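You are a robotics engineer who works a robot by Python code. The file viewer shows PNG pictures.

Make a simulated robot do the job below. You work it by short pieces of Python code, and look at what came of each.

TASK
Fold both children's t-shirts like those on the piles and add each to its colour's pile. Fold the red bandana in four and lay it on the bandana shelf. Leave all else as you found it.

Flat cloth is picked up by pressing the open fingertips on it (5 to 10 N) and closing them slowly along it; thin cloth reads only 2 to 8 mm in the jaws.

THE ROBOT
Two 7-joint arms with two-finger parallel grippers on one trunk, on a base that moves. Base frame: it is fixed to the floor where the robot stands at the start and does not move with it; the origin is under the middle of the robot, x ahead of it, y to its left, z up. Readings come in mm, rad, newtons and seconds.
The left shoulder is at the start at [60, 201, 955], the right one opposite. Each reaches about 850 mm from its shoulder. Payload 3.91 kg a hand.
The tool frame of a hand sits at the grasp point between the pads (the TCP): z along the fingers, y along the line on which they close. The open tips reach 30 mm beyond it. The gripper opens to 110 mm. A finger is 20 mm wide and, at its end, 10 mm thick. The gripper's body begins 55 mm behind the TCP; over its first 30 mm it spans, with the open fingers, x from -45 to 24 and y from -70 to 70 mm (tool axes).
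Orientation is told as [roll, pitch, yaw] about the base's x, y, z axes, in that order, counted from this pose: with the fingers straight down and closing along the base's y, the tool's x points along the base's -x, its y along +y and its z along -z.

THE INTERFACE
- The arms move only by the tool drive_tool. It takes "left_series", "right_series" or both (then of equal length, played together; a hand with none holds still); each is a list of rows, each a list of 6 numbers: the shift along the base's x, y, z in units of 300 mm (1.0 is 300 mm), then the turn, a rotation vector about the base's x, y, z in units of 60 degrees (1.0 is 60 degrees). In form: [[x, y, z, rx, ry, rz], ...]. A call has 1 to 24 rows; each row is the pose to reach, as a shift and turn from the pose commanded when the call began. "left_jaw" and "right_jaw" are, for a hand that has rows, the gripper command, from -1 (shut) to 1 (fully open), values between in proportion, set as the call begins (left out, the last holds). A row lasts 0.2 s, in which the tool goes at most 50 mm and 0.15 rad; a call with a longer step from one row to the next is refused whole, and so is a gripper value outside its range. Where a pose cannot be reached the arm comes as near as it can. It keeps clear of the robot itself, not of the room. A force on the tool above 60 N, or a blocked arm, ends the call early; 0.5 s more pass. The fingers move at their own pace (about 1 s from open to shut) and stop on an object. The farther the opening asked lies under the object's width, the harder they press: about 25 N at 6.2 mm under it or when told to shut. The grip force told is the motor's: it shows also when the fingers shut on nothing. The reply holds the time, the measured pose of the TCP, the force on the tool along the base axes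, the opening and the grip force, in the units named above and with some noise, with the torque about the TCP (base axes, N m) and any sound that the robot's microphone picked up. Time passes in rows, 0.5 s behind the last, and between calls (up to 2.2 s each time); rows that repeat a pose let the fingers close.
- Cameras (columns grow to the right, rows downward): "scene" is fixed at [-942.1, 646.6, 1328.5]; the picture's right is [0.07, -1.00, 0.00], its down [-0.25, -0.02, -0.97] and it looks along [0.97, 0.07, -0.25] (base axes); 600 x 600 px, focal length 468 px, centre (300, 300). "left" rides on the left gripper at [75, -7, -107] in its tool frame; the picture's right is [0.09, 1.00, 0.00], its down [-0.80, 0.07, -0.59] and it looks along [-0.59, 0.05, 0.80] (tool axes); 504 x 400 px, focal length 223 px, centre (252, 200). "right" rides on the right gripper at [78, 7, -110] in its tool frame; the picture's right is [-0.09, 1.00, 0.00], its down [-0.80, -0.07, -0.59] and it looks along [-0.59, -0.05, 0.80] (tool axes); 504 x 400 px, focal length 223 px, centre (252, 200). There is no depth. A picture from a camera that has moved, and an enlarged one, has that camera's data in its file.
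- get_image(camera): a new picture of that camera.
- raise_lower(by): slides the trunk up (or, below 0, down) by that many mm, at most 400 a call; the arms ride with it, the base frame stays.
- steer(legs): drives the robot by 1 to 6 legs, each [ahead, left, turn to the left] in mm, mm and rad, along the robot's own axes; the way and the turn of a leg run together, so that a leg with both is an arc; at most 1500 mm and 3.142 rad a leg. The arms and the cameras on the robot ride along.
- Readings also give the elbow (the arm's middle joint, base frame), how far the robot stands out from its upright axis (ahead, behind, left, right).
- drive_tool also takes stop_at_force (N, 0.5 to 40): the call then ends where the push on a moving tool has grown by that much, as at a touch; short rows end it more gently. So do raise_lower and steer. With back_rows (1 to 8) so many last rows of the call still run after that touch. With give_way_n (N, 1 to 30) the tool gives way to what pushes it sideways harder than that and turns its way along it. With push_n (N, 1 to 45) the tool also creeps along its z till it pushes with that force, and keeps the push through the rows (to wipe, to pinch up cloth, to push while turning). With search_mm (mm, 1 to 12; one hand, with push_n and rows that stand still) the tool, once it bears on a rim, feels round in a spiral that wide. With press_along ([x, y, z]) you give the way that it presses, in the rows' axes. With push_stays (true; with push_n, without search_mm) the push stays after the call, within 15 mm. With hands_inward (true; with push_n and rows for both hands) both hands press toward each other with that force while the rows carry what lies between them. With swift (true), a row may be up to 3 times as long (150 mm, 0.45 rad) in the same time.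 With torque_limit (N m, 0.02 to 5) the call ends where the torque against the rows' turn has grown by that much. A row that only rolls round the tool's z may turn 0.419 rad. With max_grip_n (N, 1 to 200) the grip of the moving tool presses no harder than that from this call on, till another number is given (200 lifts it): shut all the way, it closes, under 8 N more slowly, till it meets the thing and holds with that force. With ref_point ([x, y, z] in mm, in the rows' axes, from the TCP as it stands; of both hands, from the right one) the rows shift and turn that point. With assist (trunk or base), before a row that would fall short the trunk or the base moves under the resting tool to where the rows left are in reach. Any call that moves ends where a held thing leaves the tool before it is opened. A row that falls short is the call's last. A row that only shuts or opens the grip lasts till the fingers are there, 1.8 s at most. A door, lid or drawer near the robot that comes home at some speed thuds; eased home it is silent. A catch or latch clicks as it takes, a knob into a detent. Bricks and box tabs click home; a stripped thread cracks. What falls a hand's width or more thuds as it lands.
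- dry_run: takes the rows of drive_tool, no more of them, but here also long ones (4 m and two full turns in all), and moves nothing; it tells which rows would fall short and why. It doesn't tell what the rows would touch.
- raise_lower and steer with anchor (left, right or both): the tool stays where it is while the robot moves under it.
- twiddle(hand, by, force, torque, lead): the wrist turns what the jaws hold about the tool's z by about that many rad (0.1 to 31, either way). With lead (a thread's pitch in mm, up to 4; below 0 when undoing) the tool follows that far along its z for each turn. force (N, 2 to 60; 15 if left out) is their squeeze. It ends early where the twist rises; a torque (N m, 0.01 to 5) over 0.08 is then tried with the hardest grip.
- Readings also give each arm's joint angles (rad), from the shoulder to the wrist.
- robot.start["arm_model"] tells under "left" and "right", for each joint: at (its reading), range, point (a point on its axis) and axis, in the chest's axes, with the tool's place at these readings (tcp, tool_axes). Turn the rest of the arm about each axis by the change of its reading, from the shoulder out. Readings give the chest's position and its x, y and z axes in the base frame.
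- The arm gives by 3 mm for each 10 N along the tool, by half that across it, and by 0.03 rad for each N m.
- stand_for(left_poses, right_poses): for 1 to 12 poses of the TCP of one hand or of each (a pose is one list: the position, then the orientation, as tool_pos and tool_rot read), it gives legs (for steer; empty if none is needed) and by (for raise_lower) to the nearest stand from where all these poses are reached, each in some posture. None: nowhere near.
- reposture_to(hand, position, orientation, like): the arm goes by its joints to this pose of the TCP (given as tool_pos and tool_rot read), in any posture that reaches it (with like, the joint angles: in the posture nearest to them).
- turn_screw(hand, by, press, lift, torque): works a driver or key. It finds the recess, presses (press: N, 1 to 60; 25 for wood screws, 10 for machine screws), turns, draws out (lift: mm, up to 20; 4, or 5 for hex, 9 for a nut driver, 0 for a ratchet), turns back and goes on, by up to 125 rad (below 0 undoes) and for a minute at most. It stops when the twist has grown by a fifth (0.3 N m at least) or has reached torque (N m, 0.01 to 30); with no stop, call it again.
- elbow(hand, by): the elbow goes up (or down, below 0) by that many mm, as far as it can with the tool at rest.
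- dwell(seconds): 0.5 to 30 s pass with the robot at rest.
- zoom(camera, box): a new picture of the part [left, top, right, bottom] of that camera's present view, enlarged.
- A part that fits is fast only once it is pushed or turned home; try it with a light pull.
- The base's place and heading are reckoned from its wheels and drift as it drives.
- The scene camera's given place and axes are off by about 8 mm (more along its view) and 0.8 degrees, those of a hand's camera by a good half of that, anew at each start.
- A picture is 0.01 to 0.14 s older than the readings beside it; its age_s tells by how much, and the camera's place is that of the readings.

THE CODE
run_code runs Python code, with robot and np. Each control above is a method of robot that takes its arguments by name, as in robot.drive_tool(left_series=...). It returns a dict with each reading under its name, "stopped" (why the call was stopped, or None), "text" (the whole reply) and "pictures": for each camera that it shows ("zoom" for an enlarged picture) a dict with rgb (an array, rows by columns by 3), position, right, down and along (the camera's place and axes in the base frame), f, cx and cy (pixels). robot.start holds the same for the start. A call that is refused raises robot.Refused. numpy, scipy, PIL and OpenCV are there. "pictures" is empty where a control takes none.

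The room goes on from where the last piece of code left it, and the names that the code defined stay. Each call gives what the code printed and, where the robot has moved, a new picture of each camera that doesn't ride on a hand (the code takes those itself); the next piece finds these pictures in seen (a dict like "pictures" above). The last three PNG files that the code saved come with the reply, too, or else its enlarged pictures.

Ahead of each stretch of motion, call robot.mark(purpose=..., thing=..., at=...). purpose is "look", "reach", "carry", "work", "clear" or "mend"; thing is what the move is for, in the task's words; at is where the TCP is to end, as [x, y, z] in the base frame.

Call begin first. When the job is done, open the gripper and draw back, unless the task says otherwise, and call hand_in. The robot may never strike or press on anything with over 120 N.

Request:
begin()

```text
The code runs in /workdir/runs/start0.
time: 0.0
left_tool_pos: [371.3, 442.2, 963.5]
left_tool_rot: [0.0, 0.0, 0.0]
left_force: [0.0, 0.0, 0.0]
left_ft_torque: [0.0, 0.0, 0.0]
left_opening: 110.0
left_grip_force: 0.0
left_joint angles: [0.405, 0.11, -0.056, 1.628, -0.323, 1.257, -0.382]
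left_elbow: [94.0, 330.0, 1266.0]
right_tool_pos: [444.8, 32.8, 1042.6]
right_tool_rot: [0.0, 0.0, 0.0]
right_force: [0.0, 0.0, 0.0]
right_ft_torque: [0.0, 0.0, 0.0]
right_opening: 110.0
right_grip_force: 0.1
right_joint angles: [-0.742, 0.623, -0.08, 1.206, -0.227, 1.536, 0.705]
right_elbow: [205.0, -170.0, 1259.0]
trunk travel left (down, up): [-399.0, 191.0]
robot x, y, heading: [-0.7, 5.4, 0.005]
stands out: [500.0, 290.0, 510.0, 300.0]
chest position: [1.5, 1.0, 955.0]
chest axes: [[1.0, 0.0, -0.0015], [0.0, 1.0, -0.0011], [0.0015, 0.0011, 1.0]]
at 0 s; pictures: scene
```

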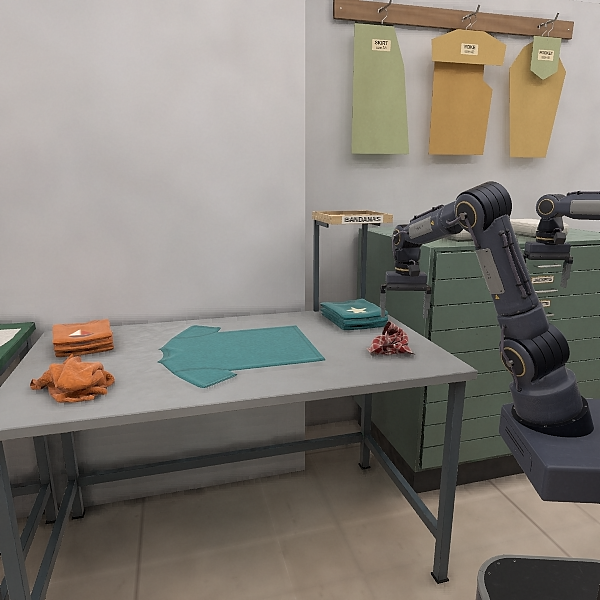

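```python
from PIL import Image
import json
print(robot.start.keys())
print(robot.start['arm_model'])
def save(p,name):
    Image.fromarray(p['rgb']).save(name)
def meta(p): return {k:(np.round(v,4).tolist() if k!='rgb' else v.shape) for k,v in p.items()}
S0=robot.start['pictures']['scene']; print(meta(S0))
z1=robot.zoom(camera='scene',box=[0,280,150,430])['pictures']['zoom']; save(z1,'z1.png');print(meta(z1))
z2=robot.zoom(camera='scene',box=[140,260,340,460])['pictures']['zoom']; save(z2,'z2.png')
z3=robot.zoom(camera='scene',box=[300,270,430,400])['pictures']['zoom']; save(z3,'z3.png')
```

```text
dict_keys(['stopped', 'text', 'time', 'left_tool_pos', 'left_tool_rot', 'left_force', 'left_ft_torque', 'left_opening', 'left_grip_force', 'left_joint angles', 'left_elbow', 'right_tool_pos', 'right_tool_rot', 'right_force', 'right_ft_torque', 'right_opening', 'right_grip_force', 'right_joint angles', 'right_elbow', 'trunk travel left (down, up)', 'robot x, y, heading', 'stands out', 'chest position', 'chest axes', 'pictures', 'arm_model'])
{'left': {'at': [0.40544, 0.11048, -0.05533, 1.62839, -0.32236, 1.25734, -0.38258], 'range': [[-2.25147, 2.25147], [-1.46608, 2.05949], [-2.56563, 2.56563], [0.03491, 2.6529], [-2.86234, 2.86234], [-2.00713, 2.00713], [-3.00197, 3.00197]], 'point': [[58.8, 145.4, -150.7], [58.5, 200.4, 0.5], [68.7, 239.0, 93.7], [92.3, 329.1, 311.3], [180.5, 364.5, 280.7], [367.9, 439.9, 215.8], [368.1, 440.0, 145.8]], 'axis': [[-0.0014, 0.3419, 0.9398], [-0.394, 0.8635, -0.3148], [-0.0999, -0.3807, -0.9193], [-0.4439, 0.8439, -0.3012], [-0.8833, -0.3554, 0.3059], [-0.3731, 0.9278, 0.0004], [-0.0023, -0.0014, 1.0]], 'slides': [False, False, False, False, False, False, False], 'tcp': [368.4, 440.2, 10.8], 'tool_axes': [[-1.0, 0.0001, -0.0023], [0.0001, 1.0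, 0.0014], [0.0023, 0.0014, -1.0]]}, 'right': {'at': [-0.74211, 0.62256, -0.07976, 1.20602, -0.22637, 1.53572, 0.70581], 'range': [[-2.25147, 2.25147], [-1.46608, 2.05949], [-2.56563, 2.56563], [0.03491, 2.6529], [-2.86234, 2.86234], [-2.00713, 2.00713], [-3.00197, 3.00197]], 'point': [[58.8, -147.1, -151.0], [58.5, -202.4, 0.1], [102.0, -193.2, 91.3], [203.3, -171.8, 304.0], [279.3, -107.1, 300.9], [440.8, 30.3, 294.2], [441.1, 30.4, 224.2]], 'axis': [[0.0014, 0.3439, -0.939], [-0.6762, 0.6921, 0.2524], [0.4284, 0.0906, 0.8991], [-0.6263, 0.7469, 0.2231], [0.7613, 0.6477, -0.0313], [-0.648, 0.7616, -0.0012], [0.0036, 0.0015, -1.0]], 'slides': [False, False, False, False, False, False, False], 'tcp': [441.6, 30.6, 89.2], 'tool_axes': [[-1.0, 0.0007, -0.0036], [0.0007, 1.0, 0.0015], [0.0036, 0.0015, -1.0]]}}
{'position': [-942.1, 646.6, 1328.5], 'right': [0.0686, -0.9976, 0.0], 'down': [-0.2513, -0.0173, -0.9678], 'along': [0.9655, 0.0664, -0.2519], 'f': 467.7, 'cx': 300.0, 'cy': 300.0, 'age_s': 0.135, 'rgb': (600, 600, 3)}
{'position': [-942.1, 646.6, 1328.5], 'right': [0.0686, -0.9976, 0.0], 'down': [-0.2513, -0.0173, -0.9678], 'along': [0.9655, 0.0664, -0.2519], 'f': 1870.8, 'cx': 1200.0, 'cy': 80.0, 'age_s': 0.135, 'rgb': (600, 600, 3)}
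at 0 s; pictures: z1.png, z2.png, z3.png
```

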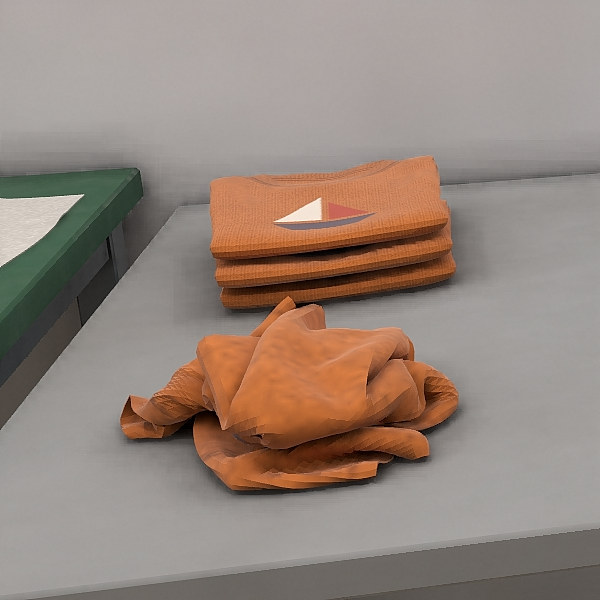

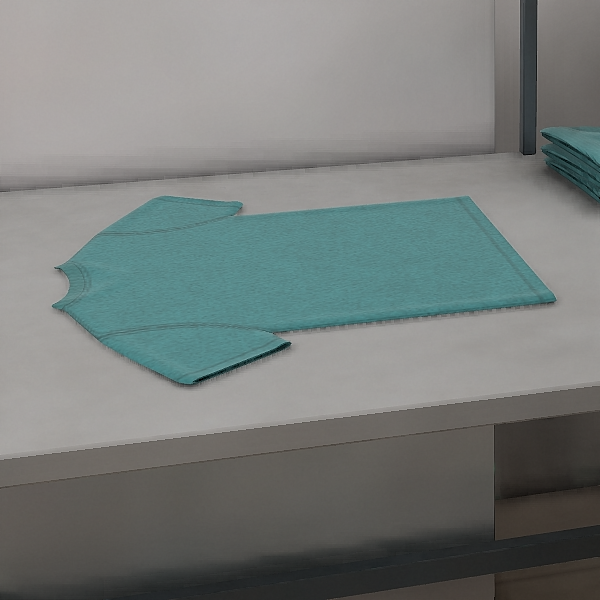

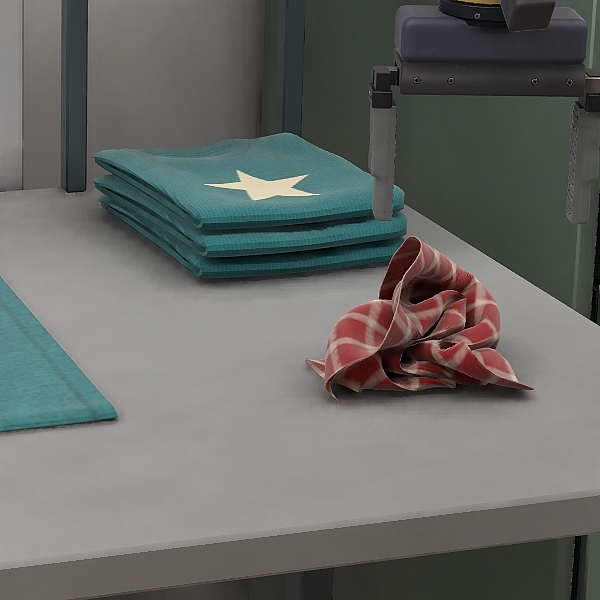

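```python
L0=robot.get_image(camera='left')['pictures']['left']; save(L0,'l.png'); print(meta(L0))
R0=robot.get_image(camera='right')['pictures']['right']; save(R0,'r.png'); print(meta(R0))
z4=robot.zoom(camera='scene',box=[290,180,430,320])['pictures']['zoom']; save(z4,'z4.png')
```

```text
{'position': [295.2, 435.7, 1069.4], 'right': [-0.0867, 0.9962, -0.0013], 'down': [0.8019, 0.0705, 0.5934], 'along': [0.5913, 0.0504, -0.8049], 'f': 222.9, 'cx': 252.0, 'cy': 200.0, 'age_s': 0.11, 'rgb': (400, 504, 3)}
{'position': [366.0, 38.5, 1153.2], 'right': [0.0898, 0.996, -0.0014], 'down': [0.8008, -0.0714, 0.5947], 'along': [0.5922, -0.0545, -0.804], 'f': 222.9, 'cx': 252.0, 'cy': 200.0, 'age_s': 0.123, 'rgb': (400, 504, 3)}
at 0 s; pictures: l.png, r.png, z4.png
```

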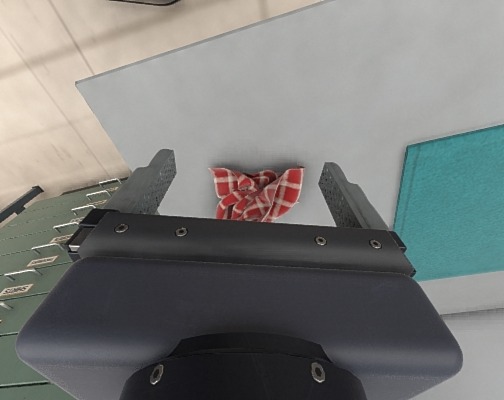

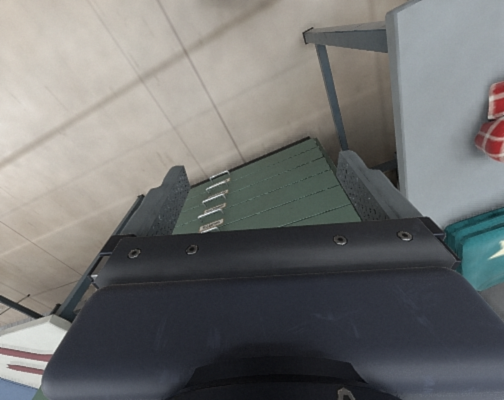

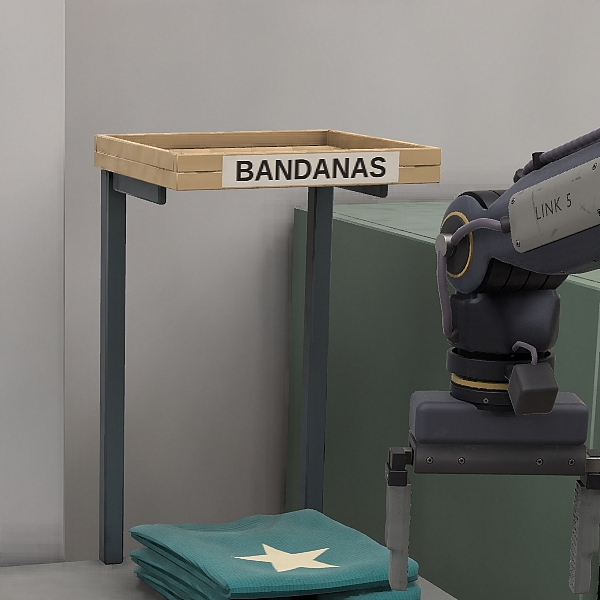

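```python
def ray(p,u,v):
    d=np.array(p['along'])+np.array(p['right'])*(u-p['cx'])/p['f']+np.array(p['down'])*(v-p['cy'])/p['f']
    return np.array(p['position'],float),d/np.linalg.norm(d)
def onz(p,u,v,z):
    o,d=ray(p,u,v); return o+d*(z-o[2])/d[2]
def tri(*obs):
    A=np.zeros((3,3));b=np.zeros(3)
    for p,u,v in obs:
        o,d=ray(p,u,v);M=np.eye(3)-np.outer(d,d);A+=M;b+=M@o
    x=np.linalg.solve(A,b)
    return x.round(1),[round(float(np.linalg.norm(np.cross(x-ray(*ob)[0],ray(*ob)[1]))),1) for ob in obs]
def proj(p,X):
    d=np.array(X,float)-np.array(p['position'])
    z=d@np.array(p['along'])
    return np.stack([p['cx']+p['f']*(d@np.array(p['right']))/z,p['cy']+p['f']*(d@np.array(p['down']))/z],-1)
print('corner',tri((S0,477,371),(L0,76,82),(R0,387,13)))
print('hem',tri((z2,556,299),(L0,407,145)))
print('band',tri((z3,533,388),(L0,209,167)))
print('band',tri((z3,335,398),(L0,304,167)))
import cv2
def ortho(p,z,xr,yr,s=1.0):
    # top view: up=+x, left=+y
    xs=np.arange(xr[1],xr[0],-1/s); ys=np.arange(yr[1],yr[0],-1/s)
    X,Y=np.meshgrid(xs,ys,indexing='ij')
    P=np.stack([X,Y,np.full_like(X,z)],-1)
    uv=proj(p,P).astype(np.float32)
    im=cv2.remap(p['rgb'],uv[...,0]-0.5,uv[...,1]-0.5,cv2.INTER_CUBIC)
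    return im
def grid(im,xr,yr,s=1.0,step=100):
    im=im.copy()
    for x in range(int(np.ceil(xr[0]/step))*step,int(xr[1]),step):
        r=int((xr[1]-x)*s); 
        ov=im.copy(); cv2.line(ov,(0,r),(im.shape[1],r),(255,255,0),1); im=cv2.addWeighted(ov,.35,im,.65,0)
        cv2.putText(im,str(x),(2,r-2),0,.4,(255,255,0),1)
    for y in range(int(np.ceil(yr[0]/step))*step,int(yr[1]),step):
        c=int((yr[1]-y)*s)
        ov=im.copy(); cv2.line(ov,(c,0),(c,im.shape[0]),(255,255,0),1); im=cv2.addWeighted(ov,.35,im,.65,0)
        cv2.putText(im,str(y),(c+2,12),0,.4,(255,255,0),1)
    return im
```

```text
corner (array([359.6, 220.6, 775.2]), [8.7, 9.7, 5.2])
hem (array([396.3, 657. , 788.2]), [5.7, 5.7])
band (array([442.4, 386.1, 800.2]), [3.7, 3.7])
band (array([433.6, 517.2, 794.1]), [2.4, 2.4])
at 0 s; pictures: none, as the robot has not moved
```

```python
ZT=785
for nm,uv in dict(fr=(477,371),fl=(0,431),bl=(45,331),br=(352,309)).items(): print(nm,onz(S0,*uv,ZT).round())
for uv in [(556,299),(469,197),(291,343),(188,384),(52,306),(55,267),(161,196),(243,203),(235,216),(273,334)]: print(uv,onz(z2,*uv,ZT).round())
zz=robot.zoom(camera='scene',box=[0,200,300,500])['pictures']['zoom']
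zz2=robot.zoom(camera='scene',box=[200,200,500,500])['pictures']['zoom']
xr=(200,1200);yr=(100,1700)
a=ortho(zz,ZT,xr,yr,.7);b=ortho(zz2,ZT,xr,yr,.7)
m=(a.sum(-1)==0)[...,None]
Image.fromarray(grid(np.where(m,b,a),xr,yr,.7)).save('o.png')
Image.fromarray(grid(ortho(L0,ZT,(100,1000),(100,1100),.8),(100,1000),(100,1100),.8)).save('o2.png')
```

```text
fr [357. 219. 785.]
fl [ -58. 1376.  785.]
bl [ 625. 1694.  785.]
br [1003.  556.  785.]
(556, 299) [415. 661. 785.]
(469, 197) [753. 777. 785.]
(291, 343) [285. 912. 785.]
(188, 384) [190. 986. 785.]
(52, 306) [ 361. 1173.  785.]
(55, 267) [ 471. 1211.  785.]
(161, 196) [ 730. 1169.  785.]
(243, 203) [ 709. 1058.  785.]
(235, 216) [ 658. 1056.  785.]
(273, 334) [305. 934. 785.]
at 0 s; pictures: o.png, o2.png
```

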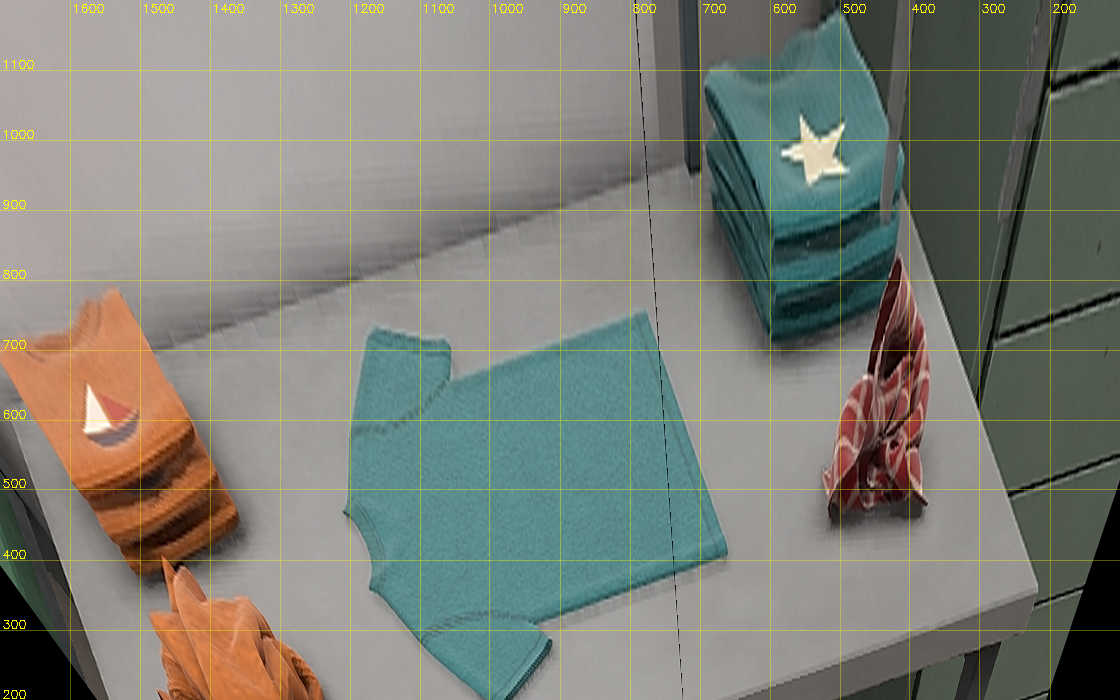

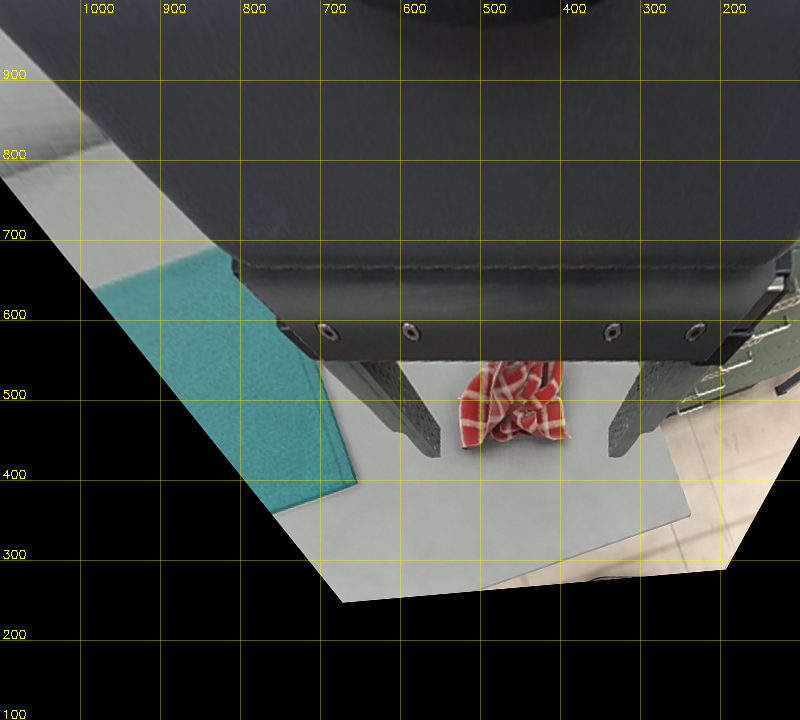

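```python
def zoom(cam,box,name=None):
    p=robot.zoom(camera=cam,box=[int(b) for b in box])['pictures']['zoom']
    if name: save(p,name)
    return p
za=zoom('scene',[312,275,392,355],'z1.png')
zb=zoom('scene',[44,300,124,380],'z2.png')
zc=zoom('scene',[150,315,245,410],'z3.png')
```

```text
at 0 s; pictures: z1.png, z2.png, z3.png
```

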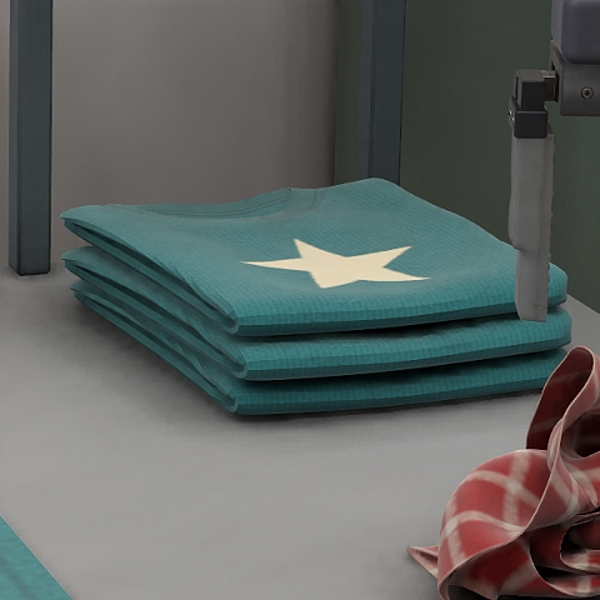

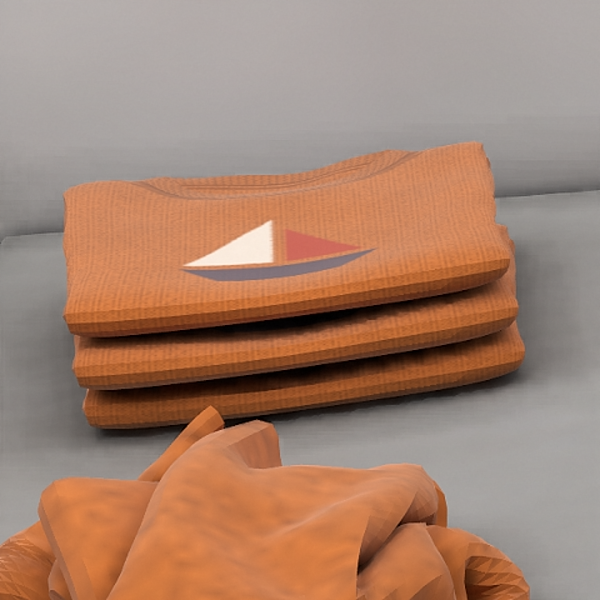

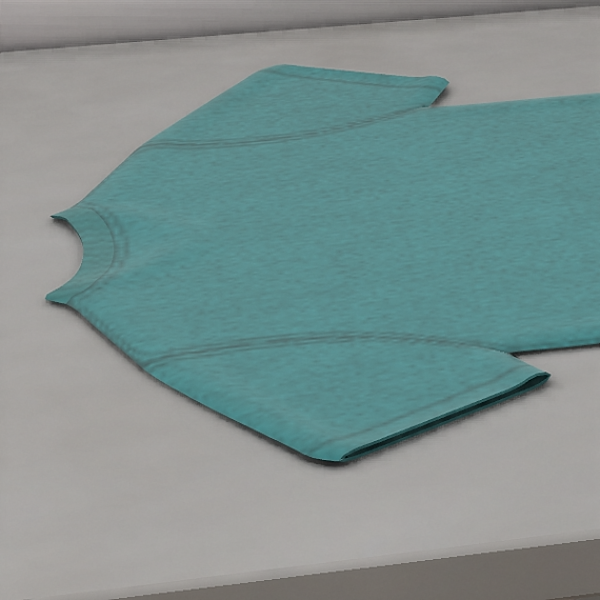

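```python
zl=zoom('scene',[360,240,460,340],'z1.png')
zr=zoom('scene',[500,210,600,310],'z2.png')
zs=zoom('scene',[400,380,600,600],'z3.png')
for nm,p,T in (('l',zl,robot.start['left_tool_pos']),('r',zr,robot.start['right_tool_pos'])):
    for s in (1,-1):
        print(nm,proj(p,np.array(T)+[0,s*60,-30]).round())
```

```text
l [124. 473.]
l [376. 478.]
r [115. 473.]
r [367. 476.]
at 0 s; pictures: z1.png, z2.png, z3.png
```

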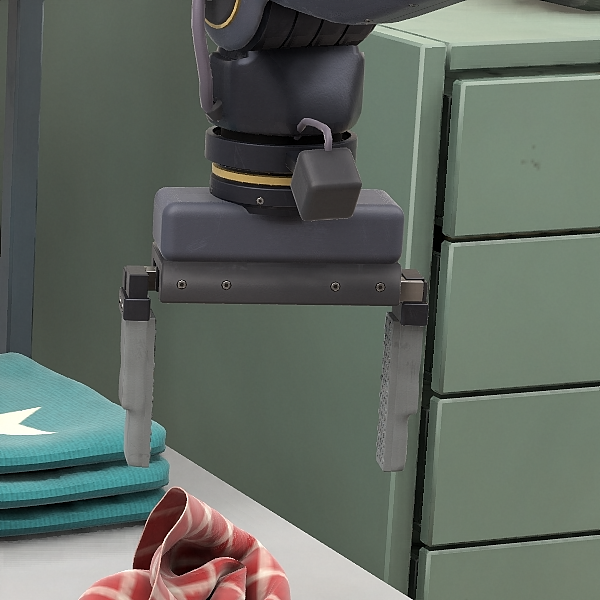

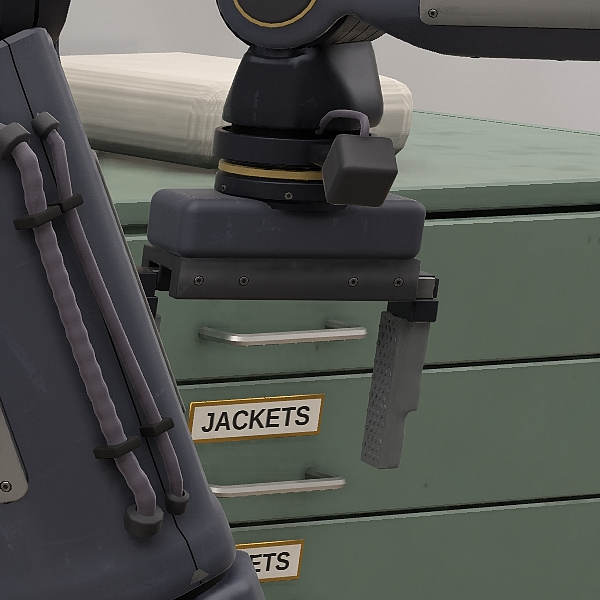

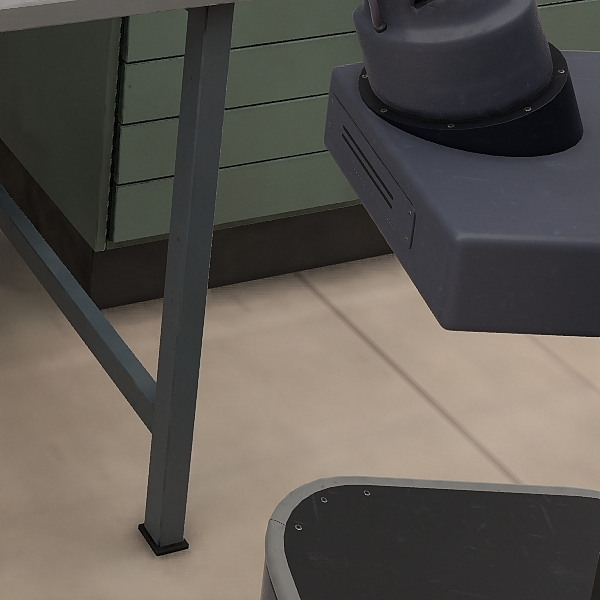

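```python
def fix(p):
    q=dict(p); q['cx']=p['cx']+0.0050*p['f']; q['cy']=p['cy']-0.00375*p['f']; return q
ze=zoom('scene',[420,330,520,430],'z1.png')
zf=zoom('scene',[0,390,100,490],'z2.png')
zg=zoom('scene',[300,170,400,270],'z3.png')
print('corner',tri((fix(S0),477,371),(L0,76,82),(R0,387,13)))
print('hem',tri((fix(z2),556,299),(L0,407,145)))
print('band',tri((fix(z3),533,388),(L0,209,167)))
print('band',tri((fix(z3),335,398),(L0,304,167)))
print('foot',onz(fix(zs),157,556,0),onz(R0,304,32,0))
```

```text
corner (array([359.9, 222.8, 771.4]), [6.2, 5.7, 5.7])
hem (array([399.3, 663.6, 780.6]), [6.4, 6.4])
band (array([447. , 388.4, 792.5]), [0.0, 0.0])
band (array([439. , 521.9, 785. ]), [0.5, 0.5])
foot [368.99170415 279.99378454   0.        ] [374.82506091 251.79350838   0.        ]
at 0 s; pictures: z1.png, z2.png, z3.png
```

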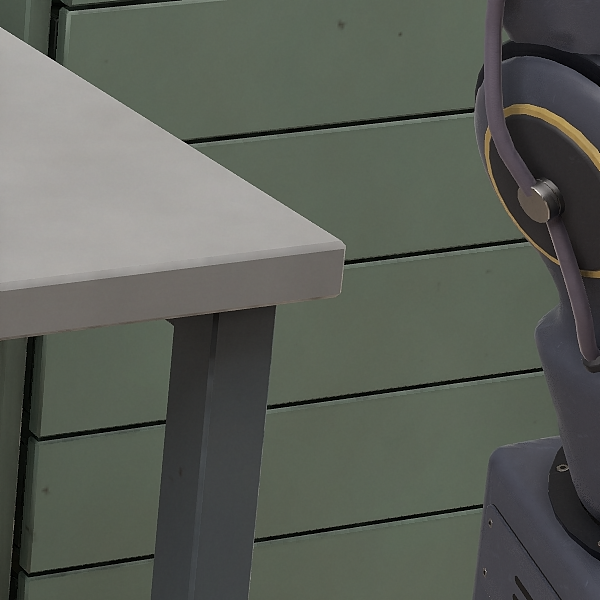

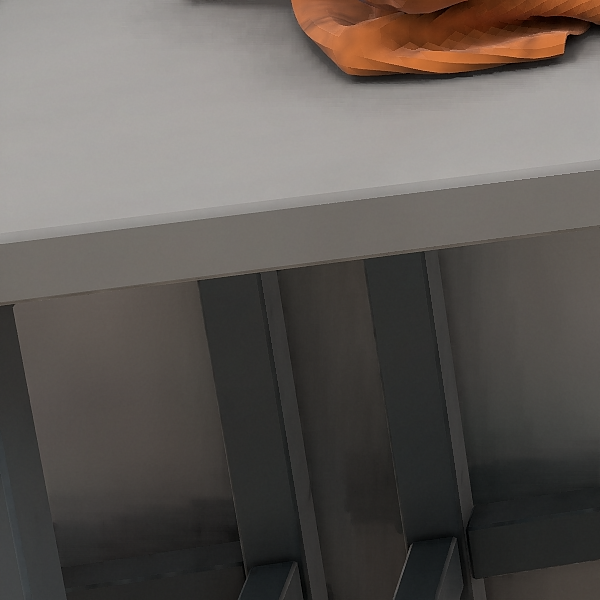

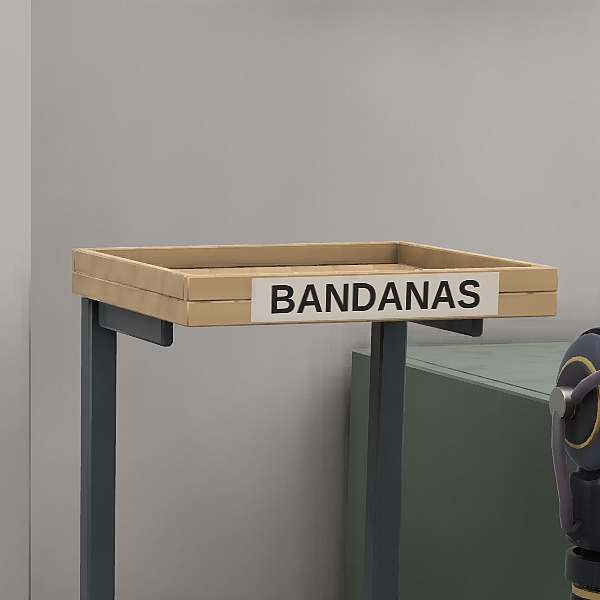

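```python
ZT=778
a=onz(fix(ze),346,244,ZT); b=onz(fix(zf),0,244,ZT)
print(a,b)
d=(b-a)[:2]; d/=np.linalg.norm(d); TH=np.arctan2(-d[0],d[1]); print('TH',TH)
a2=onz(L0,76,82,ZT); b2=onz(L0,334,0,ZT); d2=(b2-a2)[:2]; print(a2,np.arctan2(-d2[0],d2[1]))
O=a[:2].copy()
def setframe(th):
    global EU,EV,TH
    TH=th;EU=np.array([np.cos(th),np.sin(th),0]);EV=np.array([-np.sin(th),np.cos(th),0])
setframe(TH)
def T(p):
    p=np.array(p,float); q=p-np.array([O[0],O[1],0]); return np.stack([q@EU,q@EV,p[...,2]],-1)
def B(t):
    t=np.array(t,float); return np.array([O[0],O[1],0])+t[...,0:1]*EU+t[...,1:2]*EV+t[...,2:3]*np.array([0,0,1.])
def ont(p,u,v,z=None): return T(onz(p,u,v,ZT if z is None else z)).round(1)
def onU(p,u,v,U):
    o,d=ray(p,u,v); to=T(o); return T(o+d*(U-to[0])/(d@EU)).round(1)
def onV(p,u,v,V):
    o,d=ray(p,u,v); to=T(o); return T(o+d*(V-to[1])/(d@EV)).round(1)
print('backleft',ont(fix(zb),3,237))
print('post',ont(fix(za),17,276),ont(fix(za),49,273))
print('teal pile bottom',ont(fix(za),237,417),ont(fix(za),560,385),ont(fix(za),78,303))
print('orange pile bottom',ont(fix(zb),90,428),ont(fix(zb),522,372))
for uv in [(556,299),(469,197),(291,343),(188,381),(52,306),(55,267),(161,196),(243,203),(235,216),(273,334)]: print(uv,ont(fix(z2),*uv,ZT+4))
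print('robot',T([0,0,0]),'scene',T(S0['position']))
```

```text
[362.79087027 221.49688385 778.        ] [ -52.33994167 1385.99925424  778.        ]
TH 0.3424428062310486
[356.51420834 234.09043084 778.        ] 0.33240620908853424
backleft [ 738.  1308.8  778. ]
post [718.5 279.6 778. ] [719.3 260.6 778. ]
teal pile bottom [452.1 248.3 778. ] [455.7  73.  778. ] [659.1 263.1 778. ]
orange pile bottom [ 451.4 1212.8  778. ] [ 472.5 1045.   778. ]
(556, 299) [192.1 405.9 782. ]
(469, 197) [544.4 404.2 782. ]
(291, 343) [155.3 683.6 782. ]
(188, 381) [ 97.2 783.9 782. ]
(52, 306) [312.5 904.2 782. ]
(55, 267) [427.4 903.1 782. ]
(161, 196) [653.7 778.2 782. ]
(243, 203) [597.1 681.4 782. ]
(235, 216) [549.  696.2 782. ]
(273, 334) [181.2 697.4 782. ]
robot [-416.10245067  -86.81495064    0.        ] scene [-1086.38028804   838.58852392  1328.5       ]
at 0 s; pictures: none, as the robot has not moved
```

```python
f_=fix
print('teal top front-left',onU(f_(za),236,320,452),'front right',onU(f_(za),565,275,455))
for z in (835,845,855): print(z,'teal back corners',ont(f_(za),61,215,z),ont(f_(za),380,179,z),'front',ont(f_(za),236,320,z),ont(f_(za),565,275,z))
print('orange top front',onU(f_(zb),65,318,451),onU(f_(zb),510,250,472))
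for z in (835,845,855): print(z,'orange back corners',ont(f_(zb),66,188,z),ont(f_(zb),482,143,z),'front',ont(f_(zb),65,318,z),ont(f_(zb),510,250,z))
print('post top',onU(f_(zg),82,300,719),onU(f_(zg),117,300,719),onU(f_(zg),372,330,719),onU(f_(zg),406,330,719))
print('tray back left',onU(f_(zg),72,250,740),onU(f_(zg),72,292,740), onU(f_(zg),400,241,740))
zt=onU(f_(zg),72,250,740)[2]
print('tray front',ont(f_(zg),187,277,zt),ont(f_(zg),558,267,zt))
print('tray front by V',onV(f_(zg),187,277,onU(f_(zg),72,250,740)[1]),onV(f_(zg),187,326,onU(f_(zg),72,250,740)[1]),onV(f_(zg),558,267,onU(f_(zg),400,241,740)[1]))
print('bracket',onV(f_(zg),166,346,270))
# chest
print('chest corners'); 
for uv in [(456,236),(442,328),(331,70),(326,140)]:
    o,d=ray(f_(zs),*uv); print([ (o+d*(y-o[1])/d[1]).round() for y in (200,230,260)])
for z in (250,300,350): print('base',onz(f_(zs),290,490,z).round(),onz(f_(zs),590,487,z).round(),onz(f_(zs),265,560,z).round())
```

```text
teal top front-left [452.  250.1 828.1] front right [455.   73.5 836.2]
835 teal back corners [636.6 280.6 835. ] [661.1  86.7 835. ] front [430.7 258.2 835. ] [458.8  71.6 835. ]
845 teal back corners [601.7 291.9 845. ] [625.7 101.9 845. ] front [399.9 270.  845. ] [427.5  87.1 845. ]
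855 teal back corners [566.8 303.2 855. ] [590.3 117.2 855. ] front [369.2 281.8 855. ] [396.1 102.7 855. ]
orange top front [ 451.  1216.2  827.4] [ 472.  1044.5  834.4]
835 orange back corners [ 618.7 1249.4  835. ] [ 642.  1074.2  835. ] front [ 427.7 1210.5  835. ] [ 470.2 1044.3  835. ]
845 orange back corners [ 584.1 1241.1  845. ] [ 607.  1069.4  845. ] front [ 397. 1203.  845.] [ 438.7 1040.1  845. ]
855 orange back corners [ 549.6 1232.7  855. ] [ 572.  1064.7  855. ] front [ 366.4 1195.4  855. ] [ 407.2 1035.9  855. ]
post top [ 719.   284.6 1160.3] [ 719.   260.1 1159.7] [ 719.    75.8 1134.8] [ 719.    50.6 1134.1]
tray back left [ 740.   285.3 1191.7] [ 740.   285.2 1163.8] [ 740.    48.2 1193.2]
tray front [ 510.   283.6 1191.7] [ 519.4   37.3 1191.7]
tray front by V [ 505.   285.3 1192.1] [ 503.6  285.3 1163.5] [ 497.5   48.2 1193.6]
bracket [ 586.9  270.  1142.8]
chest corners
[array([-62., 200., 749.]), array([-121.,  230.,  787.]), array([-180.,  260.,  826.])]
[array([-61., 200., 667.]), array([-121.,  230.,  712.]), array([-180.,  260.,  756.])]
[array([214., 200., 744.]), array([136., 230., 783.]), array([ 58., 260., 822.])]
[array([206., 200., 673.]), array([128., 230., 717.]), array([ 51., 260., 761.])]
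base [217. 190. 250.] [ 243. -131.  250.] [125. 242. 250.]
base [163. 211. 300.] [188. -95. 300.] [ 75. 261. 300.]
base [109. 232. 350.] [133. -59. 350.] [ 26. 280. 350.]
at 0 s; pictures: none, as the robot has not moved
```

```python
from scipy.spatial.transform import Rotation as Rot, Slerp
from scipy.optimize import least_squares
AM=robot.start['arm_model']
RD=np.diag([-1.,1,-1])
def rpy2R(r): return Rot.from_euler('xyz',r).as_matrix()@RD
def R2rpy(R): return Rot.from_matrix(R@RD.T).as_euler('xyz')
def fk(h,q,pts=False):
    m=AM[h];R=np.eye(3);t=np.zeros(3);P=[]
    for i in range(7):
        p=np.array(m['point'][i]);a=np.array(m['axis'][i]);a/=np.linalg.norm(a)
        P.append(R@p+t)
        Ri=Rot.from_rotvec(a*(q[i]-m['at'][i])).as_matrix()
        t=R@(p-Ri@p)+t;R=R@Ri
    out=(R@np.array(m['tcp'])+t,R@np.array(m['tool_axes']).T)
    return out+(np.array(P),) if pts else out
def ik(h,p,R,q0=None,marg=0.05):
    m=AM[h];rg=np.array(m['range']);q0=np.array(m['at'] if q0 is None else q0)
    q0=np.clip(q0,rg[:,0]+marg+1e-3,rg[:,1]-marg-1e-3)
    def f(q):
        a,b=fk(h,q);return np.r_[(a-p),200*Rot.from_matrix(b@R.T).as_rotvec(),1.0*(q-q0)]
    r=least_squares(f,q0,bounds=(rg[:,0]+marg,rg[:,1]-marg),max_nfev=60)
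    return r.x,np.linalg.norm(r.fun[:6])
def ori(yaw=0,pitch=0,roll=0):
    """table-frame tool orientation (deg): yaw about z first; pitch>0: fingers point away (+U); roll>0: fingers point left (+V)"""
    return (Rot.from_euler('x',roll,degrees=True)*Rot.from_euler('y',-pitch,degrees=True)*Rot.from_euler('z',yaw,degrees=True)).as_matrix()@RD
def test(h,tip,R,stand):
    U,V,Z,hd=stand; Rz=Rot.from_euler('z',-hd,degrees=True).as_matrix()
    tcp=np.array(tip,float)-30*R[:,2]
    q,e=ik(h,Rz@(tcp-np.array([U,V,Z])),Rz@R); return np.round(q,2),round(e,1)
print(ori(0,30,0)[:,2],ori(0,0,30)[:,2])
for stand in [(-170,590,1055,0),(-120,590,1080,0)]:
    print(stand)
    for h,tip,o in [('left',(630,750,780),(0,30,0)),('left',(630,750,780),(0,15,0)),('left',(630,750,780),(90,0,0)),('right',(530,425,780),(0,15,0)),('right',(530,425,780),(-90,0,0)),
                    ('left',(290,750,785),(0,50,0)),('left',(290,750,785),(-90,45,0)),('right',(385,425,785),(90,45,0)),('left',(120,750,780),(0,0,0)),('left',(120,750,780),(-90,0,0)),('right',(205,425,780),(90,0,0)),
                    ('left',(440,750,785),(-90,-30,0)),('right',(350,425,785),(90,-40,0))]:
        print(h,tip,o,*test(h,tip,ori(*o),stand))
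```

```text
[ 0.5        0.        -0.8660254] [ 0.         0.5       -0.8660254]
(-170, 590, 1055, 0)
left (630, 750, 780) (0, 30, 0) [-0.05  1.46 -0.12  0.51 -0.35  0.68  0.19] 0.0
left (630, 750, 780) (0, 15, 0) [-0.03  1.63 -0.06  0.08 -0.32  1.1   0.08] 24.7
left (630, 750, 780) (90, 0, 0) [-0.03  1.61 -0.09  0.08 -0.27  1.23  1.64] 66.4
right (530, 425, 780) (0, 15, 0) [-0.08  1.24 -0.11  0.91 -0.36  0.77  0.24] 0.0
right (530, 425, 780) (-90, 0, 0) [-0.06  1.52 -0.2   0.28 -0.15  1.36  1.65] 0.0
left (290, 750, 785) (0, 50, 0) [-0.05  1.02 -0.06  2.34  0.23 -1.11 -0.32] 0.0
left (290, 750, 785) (-90, 45, 0) [-0.52  1.07 -0.53  2.32  0.09 -0.86 -1.39] 0.0
right (385, 425, 785) (90, 45, 0) [ 0.18  0.97  0.21  2.01 -2.66  0.75  0.78] 0.0
left (120, 750, 780) (0, 0, 0) [-0.56  0.78 -0.5   2.39  0.01  0.1   0.16] 0.0
left (120, 750, 780) (-90, 0, 0) [ 0.08  0.71  0.2   2.39 -1.42  0.48 -0.09] 0.0
right (205, 425, 780) (90, 0, 0) [ 0.01  0.75  0.09  2.11 -0.96  0.51 -0.61] 0.0
left (440, 750, 785) (-90, -30, 0) [-0.02  1.64  0.    0.08 -0.32  1.9  -1.49] 17.4
right (350, 425, 785) (90, -40, 0) [ 0.03  1.44  0.12  0.61 -0.38  1.83 -1.36] 0.0
(-120, 590, 1080, 0)
left (630, 750, 780) (0, 30, 0) [-0.11  1.33 -0.25  0.91 -0.3   0.42  0.26] 0.0
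left (630, 750, 780) (0, 15, 0) [-0.03  1.5  -0.07  0.41 -0.33  0.99  0.14] 0.0
left (630, 750, 780) (90, 0, 0) [-0.02  1.64 -0.08  0.08 -0.27  1.31  1.64] 32.5
right (530, 425, 780) (0, 15, 0) [-0.1   1.16 -0.14  1.2  -0.42  0.58  0.34] 0.0
right (530, 425, 780) (-90, 0, 0) [-0.16  1.33 -0.37  0.82  0.01  1.03  1.63] 0.0
left (290, 750, 785) (0, 50, 0) [ 0.04  1.18 -0.02  2.43  0.17 -1.38 -0.32] 0.0
left (290, 750, 785) (-90, 45, 0) [-0.48  1.21 -0.46  2.42  0.14 -1.11 -1.37] 0.0
right (385, 425, 785) (90, 45, 0) [ 0.16  1.03  0.14  2.15 -2.81  0.9   0.95] 0.0
left (120, 750, 780) (0, 0, 0) [-0.47  0.88 -0.39  2.53  0.25 -0.16 -0.05] 0.0
left (120, 750, 780) (-90, 0, 0) [ 0.4   0.92  0.5   2.53 -1.87  0.78  0.31] 0.0
right (205, 425, 780) (90, 0, 0) [-0.11  0.8  -0.08  2.27 -1.24  0.31 -0.28] 0.0
left (440, 750, 785) (-90, -30, 0) [ 0.02  1.48  0.12  0.53 -0.41  1.69 -1.38] 0.0
right (350, 425, 785) (90, -40, 0) [ 0.09  1.33  0.18  0.97 -0.42  1.61 -1.27] 0.0
at 0 s; pictures: none, as the robot has not moved
```

```python
class Fr:
    def __init__(s,O,th): s.O=np.array([O[0],O[1],0.]); s.th=th
    @property
    def R(s): return Rot.from_euler('z',s.th).as_matrix()
    def T(s,p): return (np.array(p,float)-s.O)@s.R
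    def B(s,t): return np.array(t,float)@s.R.T+s.O
FS=Fr(O,0.3424); FR=Fr(O,0.3424)
ST=dict(robot.start)
def upd(r):
    for k,v in r.items():
        if k!='pictures': ST[k]=v
    return r
def tcam(p,F):
    q=dict(p); q['position']=F.T(p['position'])
    for k in ('right','down','along'): q[k]=np.array(p[k])@F.R
    return q
def cam(c):
    p=robot.get_image(camera=c)['pictures'][c]
    return tcam(fix(p),FS) if c=='scene' else tcam(p,FR)
def zm(c,box,name=None):
    p=zoom(c,box,name)
    return tcam(fix(p),FS) if c=='scene' else tcam(p,FR)
def pose(h):
    R=FR.R.T@rpy2R(ST[h+'_tool_rot']); return FR.T(ST[h+'_tool_pos'])+30*R[:,2],R
def stand():
    x,y,hd=ST['robot x, y, heading']; t=FR.T([x,y,0]); return np.array([t[0],t[1],hd-FR.th])
def show(r=None):
    if r is not None and r.get('stopped'): print('STOPPED:',r['stopped'])
    for h in ('left','right'):
        p,R=pose(h)
        print(h,'tip',p.round(1),'z',R[:,2].round(2),'y',R[:,1].round(2),'F',(np.array(ST[h+'_force'])@FR.R).round(1),'open',ST[h+'_opening'],'grip',ST[h+'_grip_force'],'q',np.round(ST[h+'_joint angles'],2))
    print('t',ST['time'],'stand',stand().round(3),'chest z',ST['chest position'][2])
def leg(a,b):
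    th=b[2]-a[2]; c,s=np.cos(a[2]),np.sin(a[2]); d=np.array([[c,s],[-s,c]])@(np.array(b[:2])-np.array(a[:2]))
    if abs(th)>1e-4:
        M=np.array([[np.sin(th)/th,-(1-np.cos(th))/th],[(1-np.cos(th))/th,np.sin(th)/th]]); d=np.linalg.solve(M,d)
    return [float(d[0]),float(d[1]),float(th)]
s0=stand(); print(s0)
legs=[leg(s0,(-330,370,0)),leg((-330,370,0),(-165,590,0))]; print(legs)
robot.mark(purpose='reach',thing='teal t-shirt',at=FR.B([205,1030,1063]).tolist())
r=upd(robot.raise_lower(by=100)); show(r)
r=upd(robot.steer(legs=legs)); show(r); print(r['text'])
```

```text
[-4.14945057e+02 -8.15111997e+01 -3.37400000e-01]
[[7.9677478472247065, 461.54999237072826, 0.3374], [165.0, 220.0, 0.0]]
left tip [  82.5  204.9 1033. ] z [-0. -0. -1.] y [ 0.34  0.94 -0.  ] F [ 0.1  0.1 -0.1] open 110.0 grip 0.0 q [ 0.41  0.11 -0.05  1.63 -0.32  1.26 -0.38]
right tip [  14.5 -205.3 1111.5] z [-0. -0. -1.] y [ 0.34  0.94 -0.  ] F [ 0.1 -0.1  0.1] open 110.0 grip 0.0 q [-0.74  0.62 -0.08  1.21 -0.23  1.54  0.7 ]
t 1.8 stand [-4.14945e+02 -8.15110e+01 -3.37000e-01] chest z 1054.7
left tip [ 200.8 1018.4 1033.3] z [-0. -0. -1.] y [-0.  1. -0.] F [ 0.   0.  -0.1] open 110.0 grip 0.0 q [ 0.41  0.11 -0.05  1.62 -0.32  1.26 -0.38]
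right tip [ 275.2  609.4 1112.2] z [-0. -0. -1.] y [-0.  1. -0.] F [ 0.2  0.2 -0.1] open 110.0 grip 0.0 q [-0.74  0.62 -0.08  1.2  -0.23  1.54  0.71]
t 6.4 stand [-1.66226e+02  5.68621e+02  6.00000e-03] chest z 1054.7
time: 6.4
left_tool_pos: [210.0, 1248.3, 1063.3]
left_tool_rot: [-0.002, 0.002, 0.346]
left_force: [0.0, 0.0, -0.1]
left_ft_torque: [0.0, -0.01, 0.0]
left_opening: 110.0
left_grip_force: 0.0
left_joint angles: [0.41, 0.112, -0.051, 1.625, -0.323, 1.26, -0.382]
left_elbow: [-13.0, 1049.0, 1365.0]
right_tool_pos: [417.4, 888.0, 1142.2]
right_tool_rot: [-0.002, 0.002, 0.346]
right_force: [0.1, 0.2, -0.1]
right_ft_torque: [-0.02, 0.02, 0.0]
right_opening: 110.0
right_grip_force: 0.0
right_joint angles: [-0.742, 0.625, -0.079, 1.204, -0.227, 1.538, 0.707]
right_elbow: [261.0, 615.0, 1358.0]
trunk travel left (down, up): [-499.0, 91.0]
robot x, y, heading: [15.3, 701.3, 0.348]
stands out: [500.0, 290.0, 510.0, 300.0]
chest position: [11.2, 707.6, 1054.7]
chest axes: [[0.9409, 0.3386, -0.0018], [-0.3386, 0.9409, -0.0013], [0.0012, 0.0019, 1.0]]
at 6 s; pictures: scene
```

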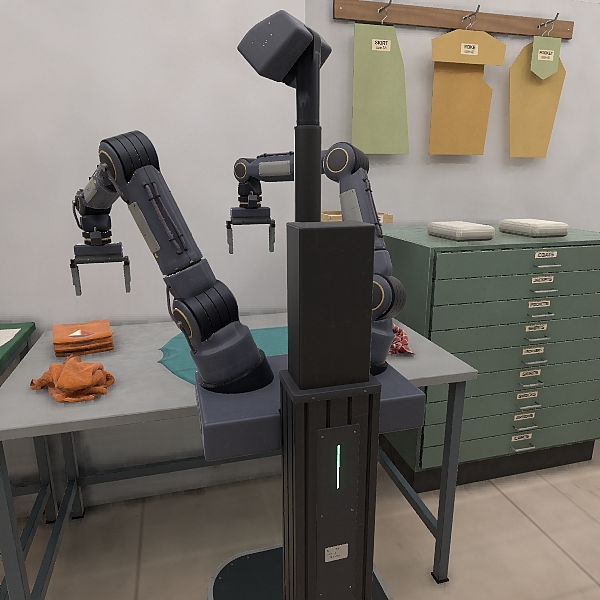

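```python
L1=cam('left');R1=cam('right')
def up(p,name,s=2):
    Image.fromarray(cv2.resize(p['rgb'],None,fx=s,fy=s,interpolation=cv2.INTER_CUBIC)).save(name)
up(L1,'l.png');up(R1,'r.png')
xr=(0,800);yr=(0,1400)
a=ortho(R1,ZT+3,xr,yr,.8);b=ortho(L1,ZT+3,xr,yr,.8)
m=np.zeros(a.shape[:2],bool);m[:,:int((1400-950)*.8)]=True
Image.fromarray(grid(np.where(m[...,None],b,a),xr,yr,.8)).save('o.png')
```

```text
at 6 s; pictures: l.png, r.png, o.png
```

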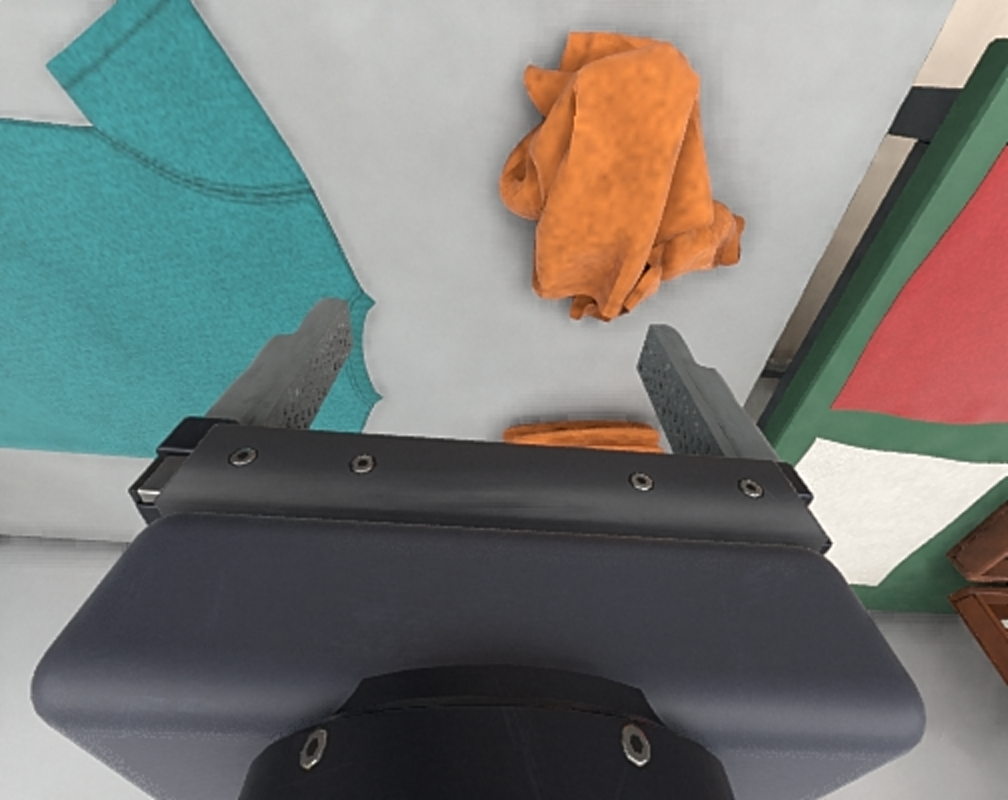

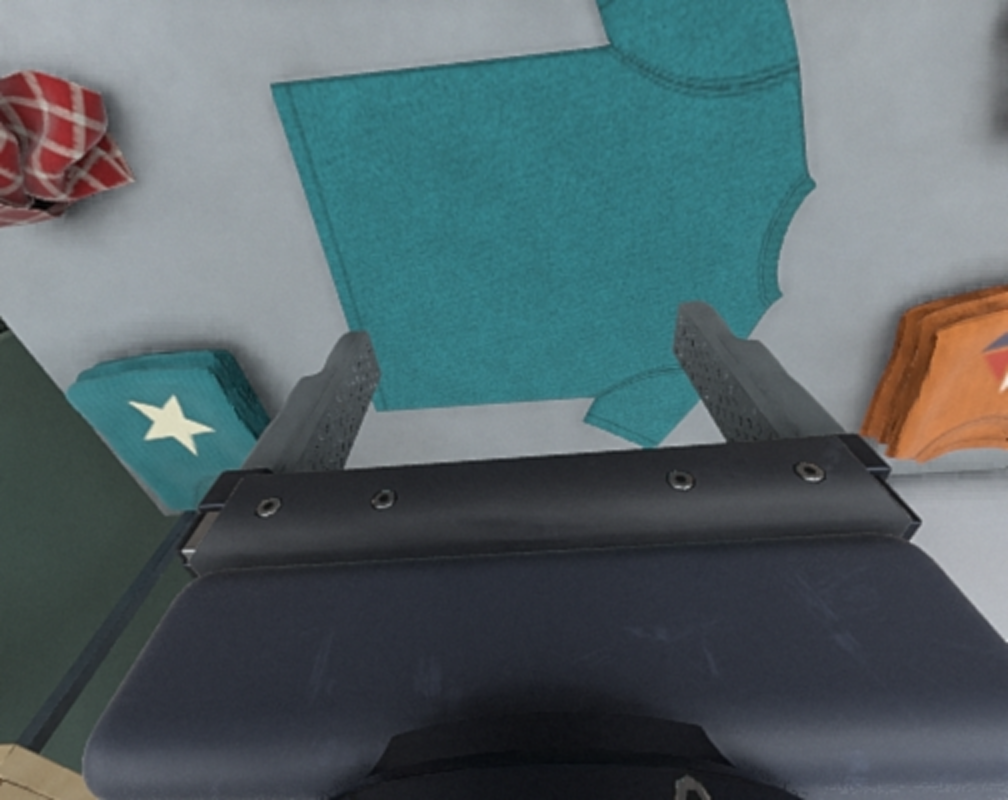

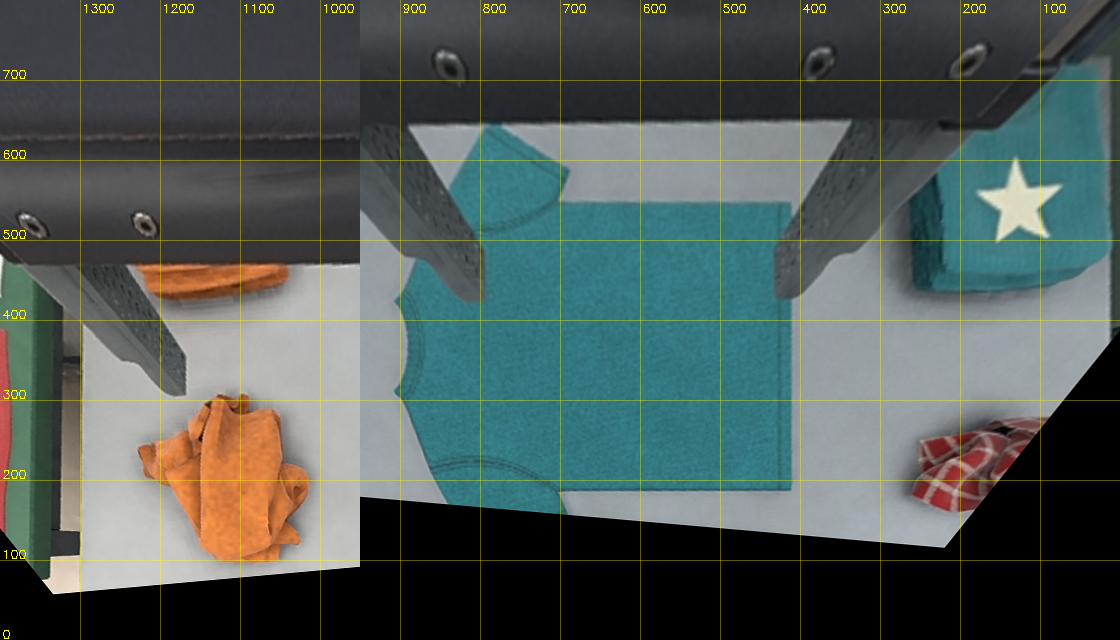

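```python
pa=zm('right',[20,160,150,290],'z1.png'); pb=zm('right',[404,130,504,250],'z2.png')
xr=(350,750)
a=grid(ortho(pa,832,xr,(0,350),1.5),xr,(0,350),1.5,50); b=grid(ortho(pb,832,xr,(950,1300),1.5),xr,(950,1300),1.5,50)
Image.fromarray(np.hstack([b,a])).save('o.png')
print(tri((R1,816/2,185/2),(L1,376/2,302/2)),tri((R1,783/2,296/2),(L1,383/2,398/2)),tri((R1,609/2,45/2),(L1,94/2,126/2)))
print(onz(L1,47/2,66/2,ZT+3))
```

```text
(array([309.3, 907.7, 779.6]), [1.4, 1.4]) (array([422.1, 906.7, 780.3]), [2.8, 2.8]) (array([185.7, 703.7, 773.6]), [0.2, 0.2])
[149.89778924 692.96209616 781.        ]
at 6 s; pictures: z1.png, z2.png, o.png
```

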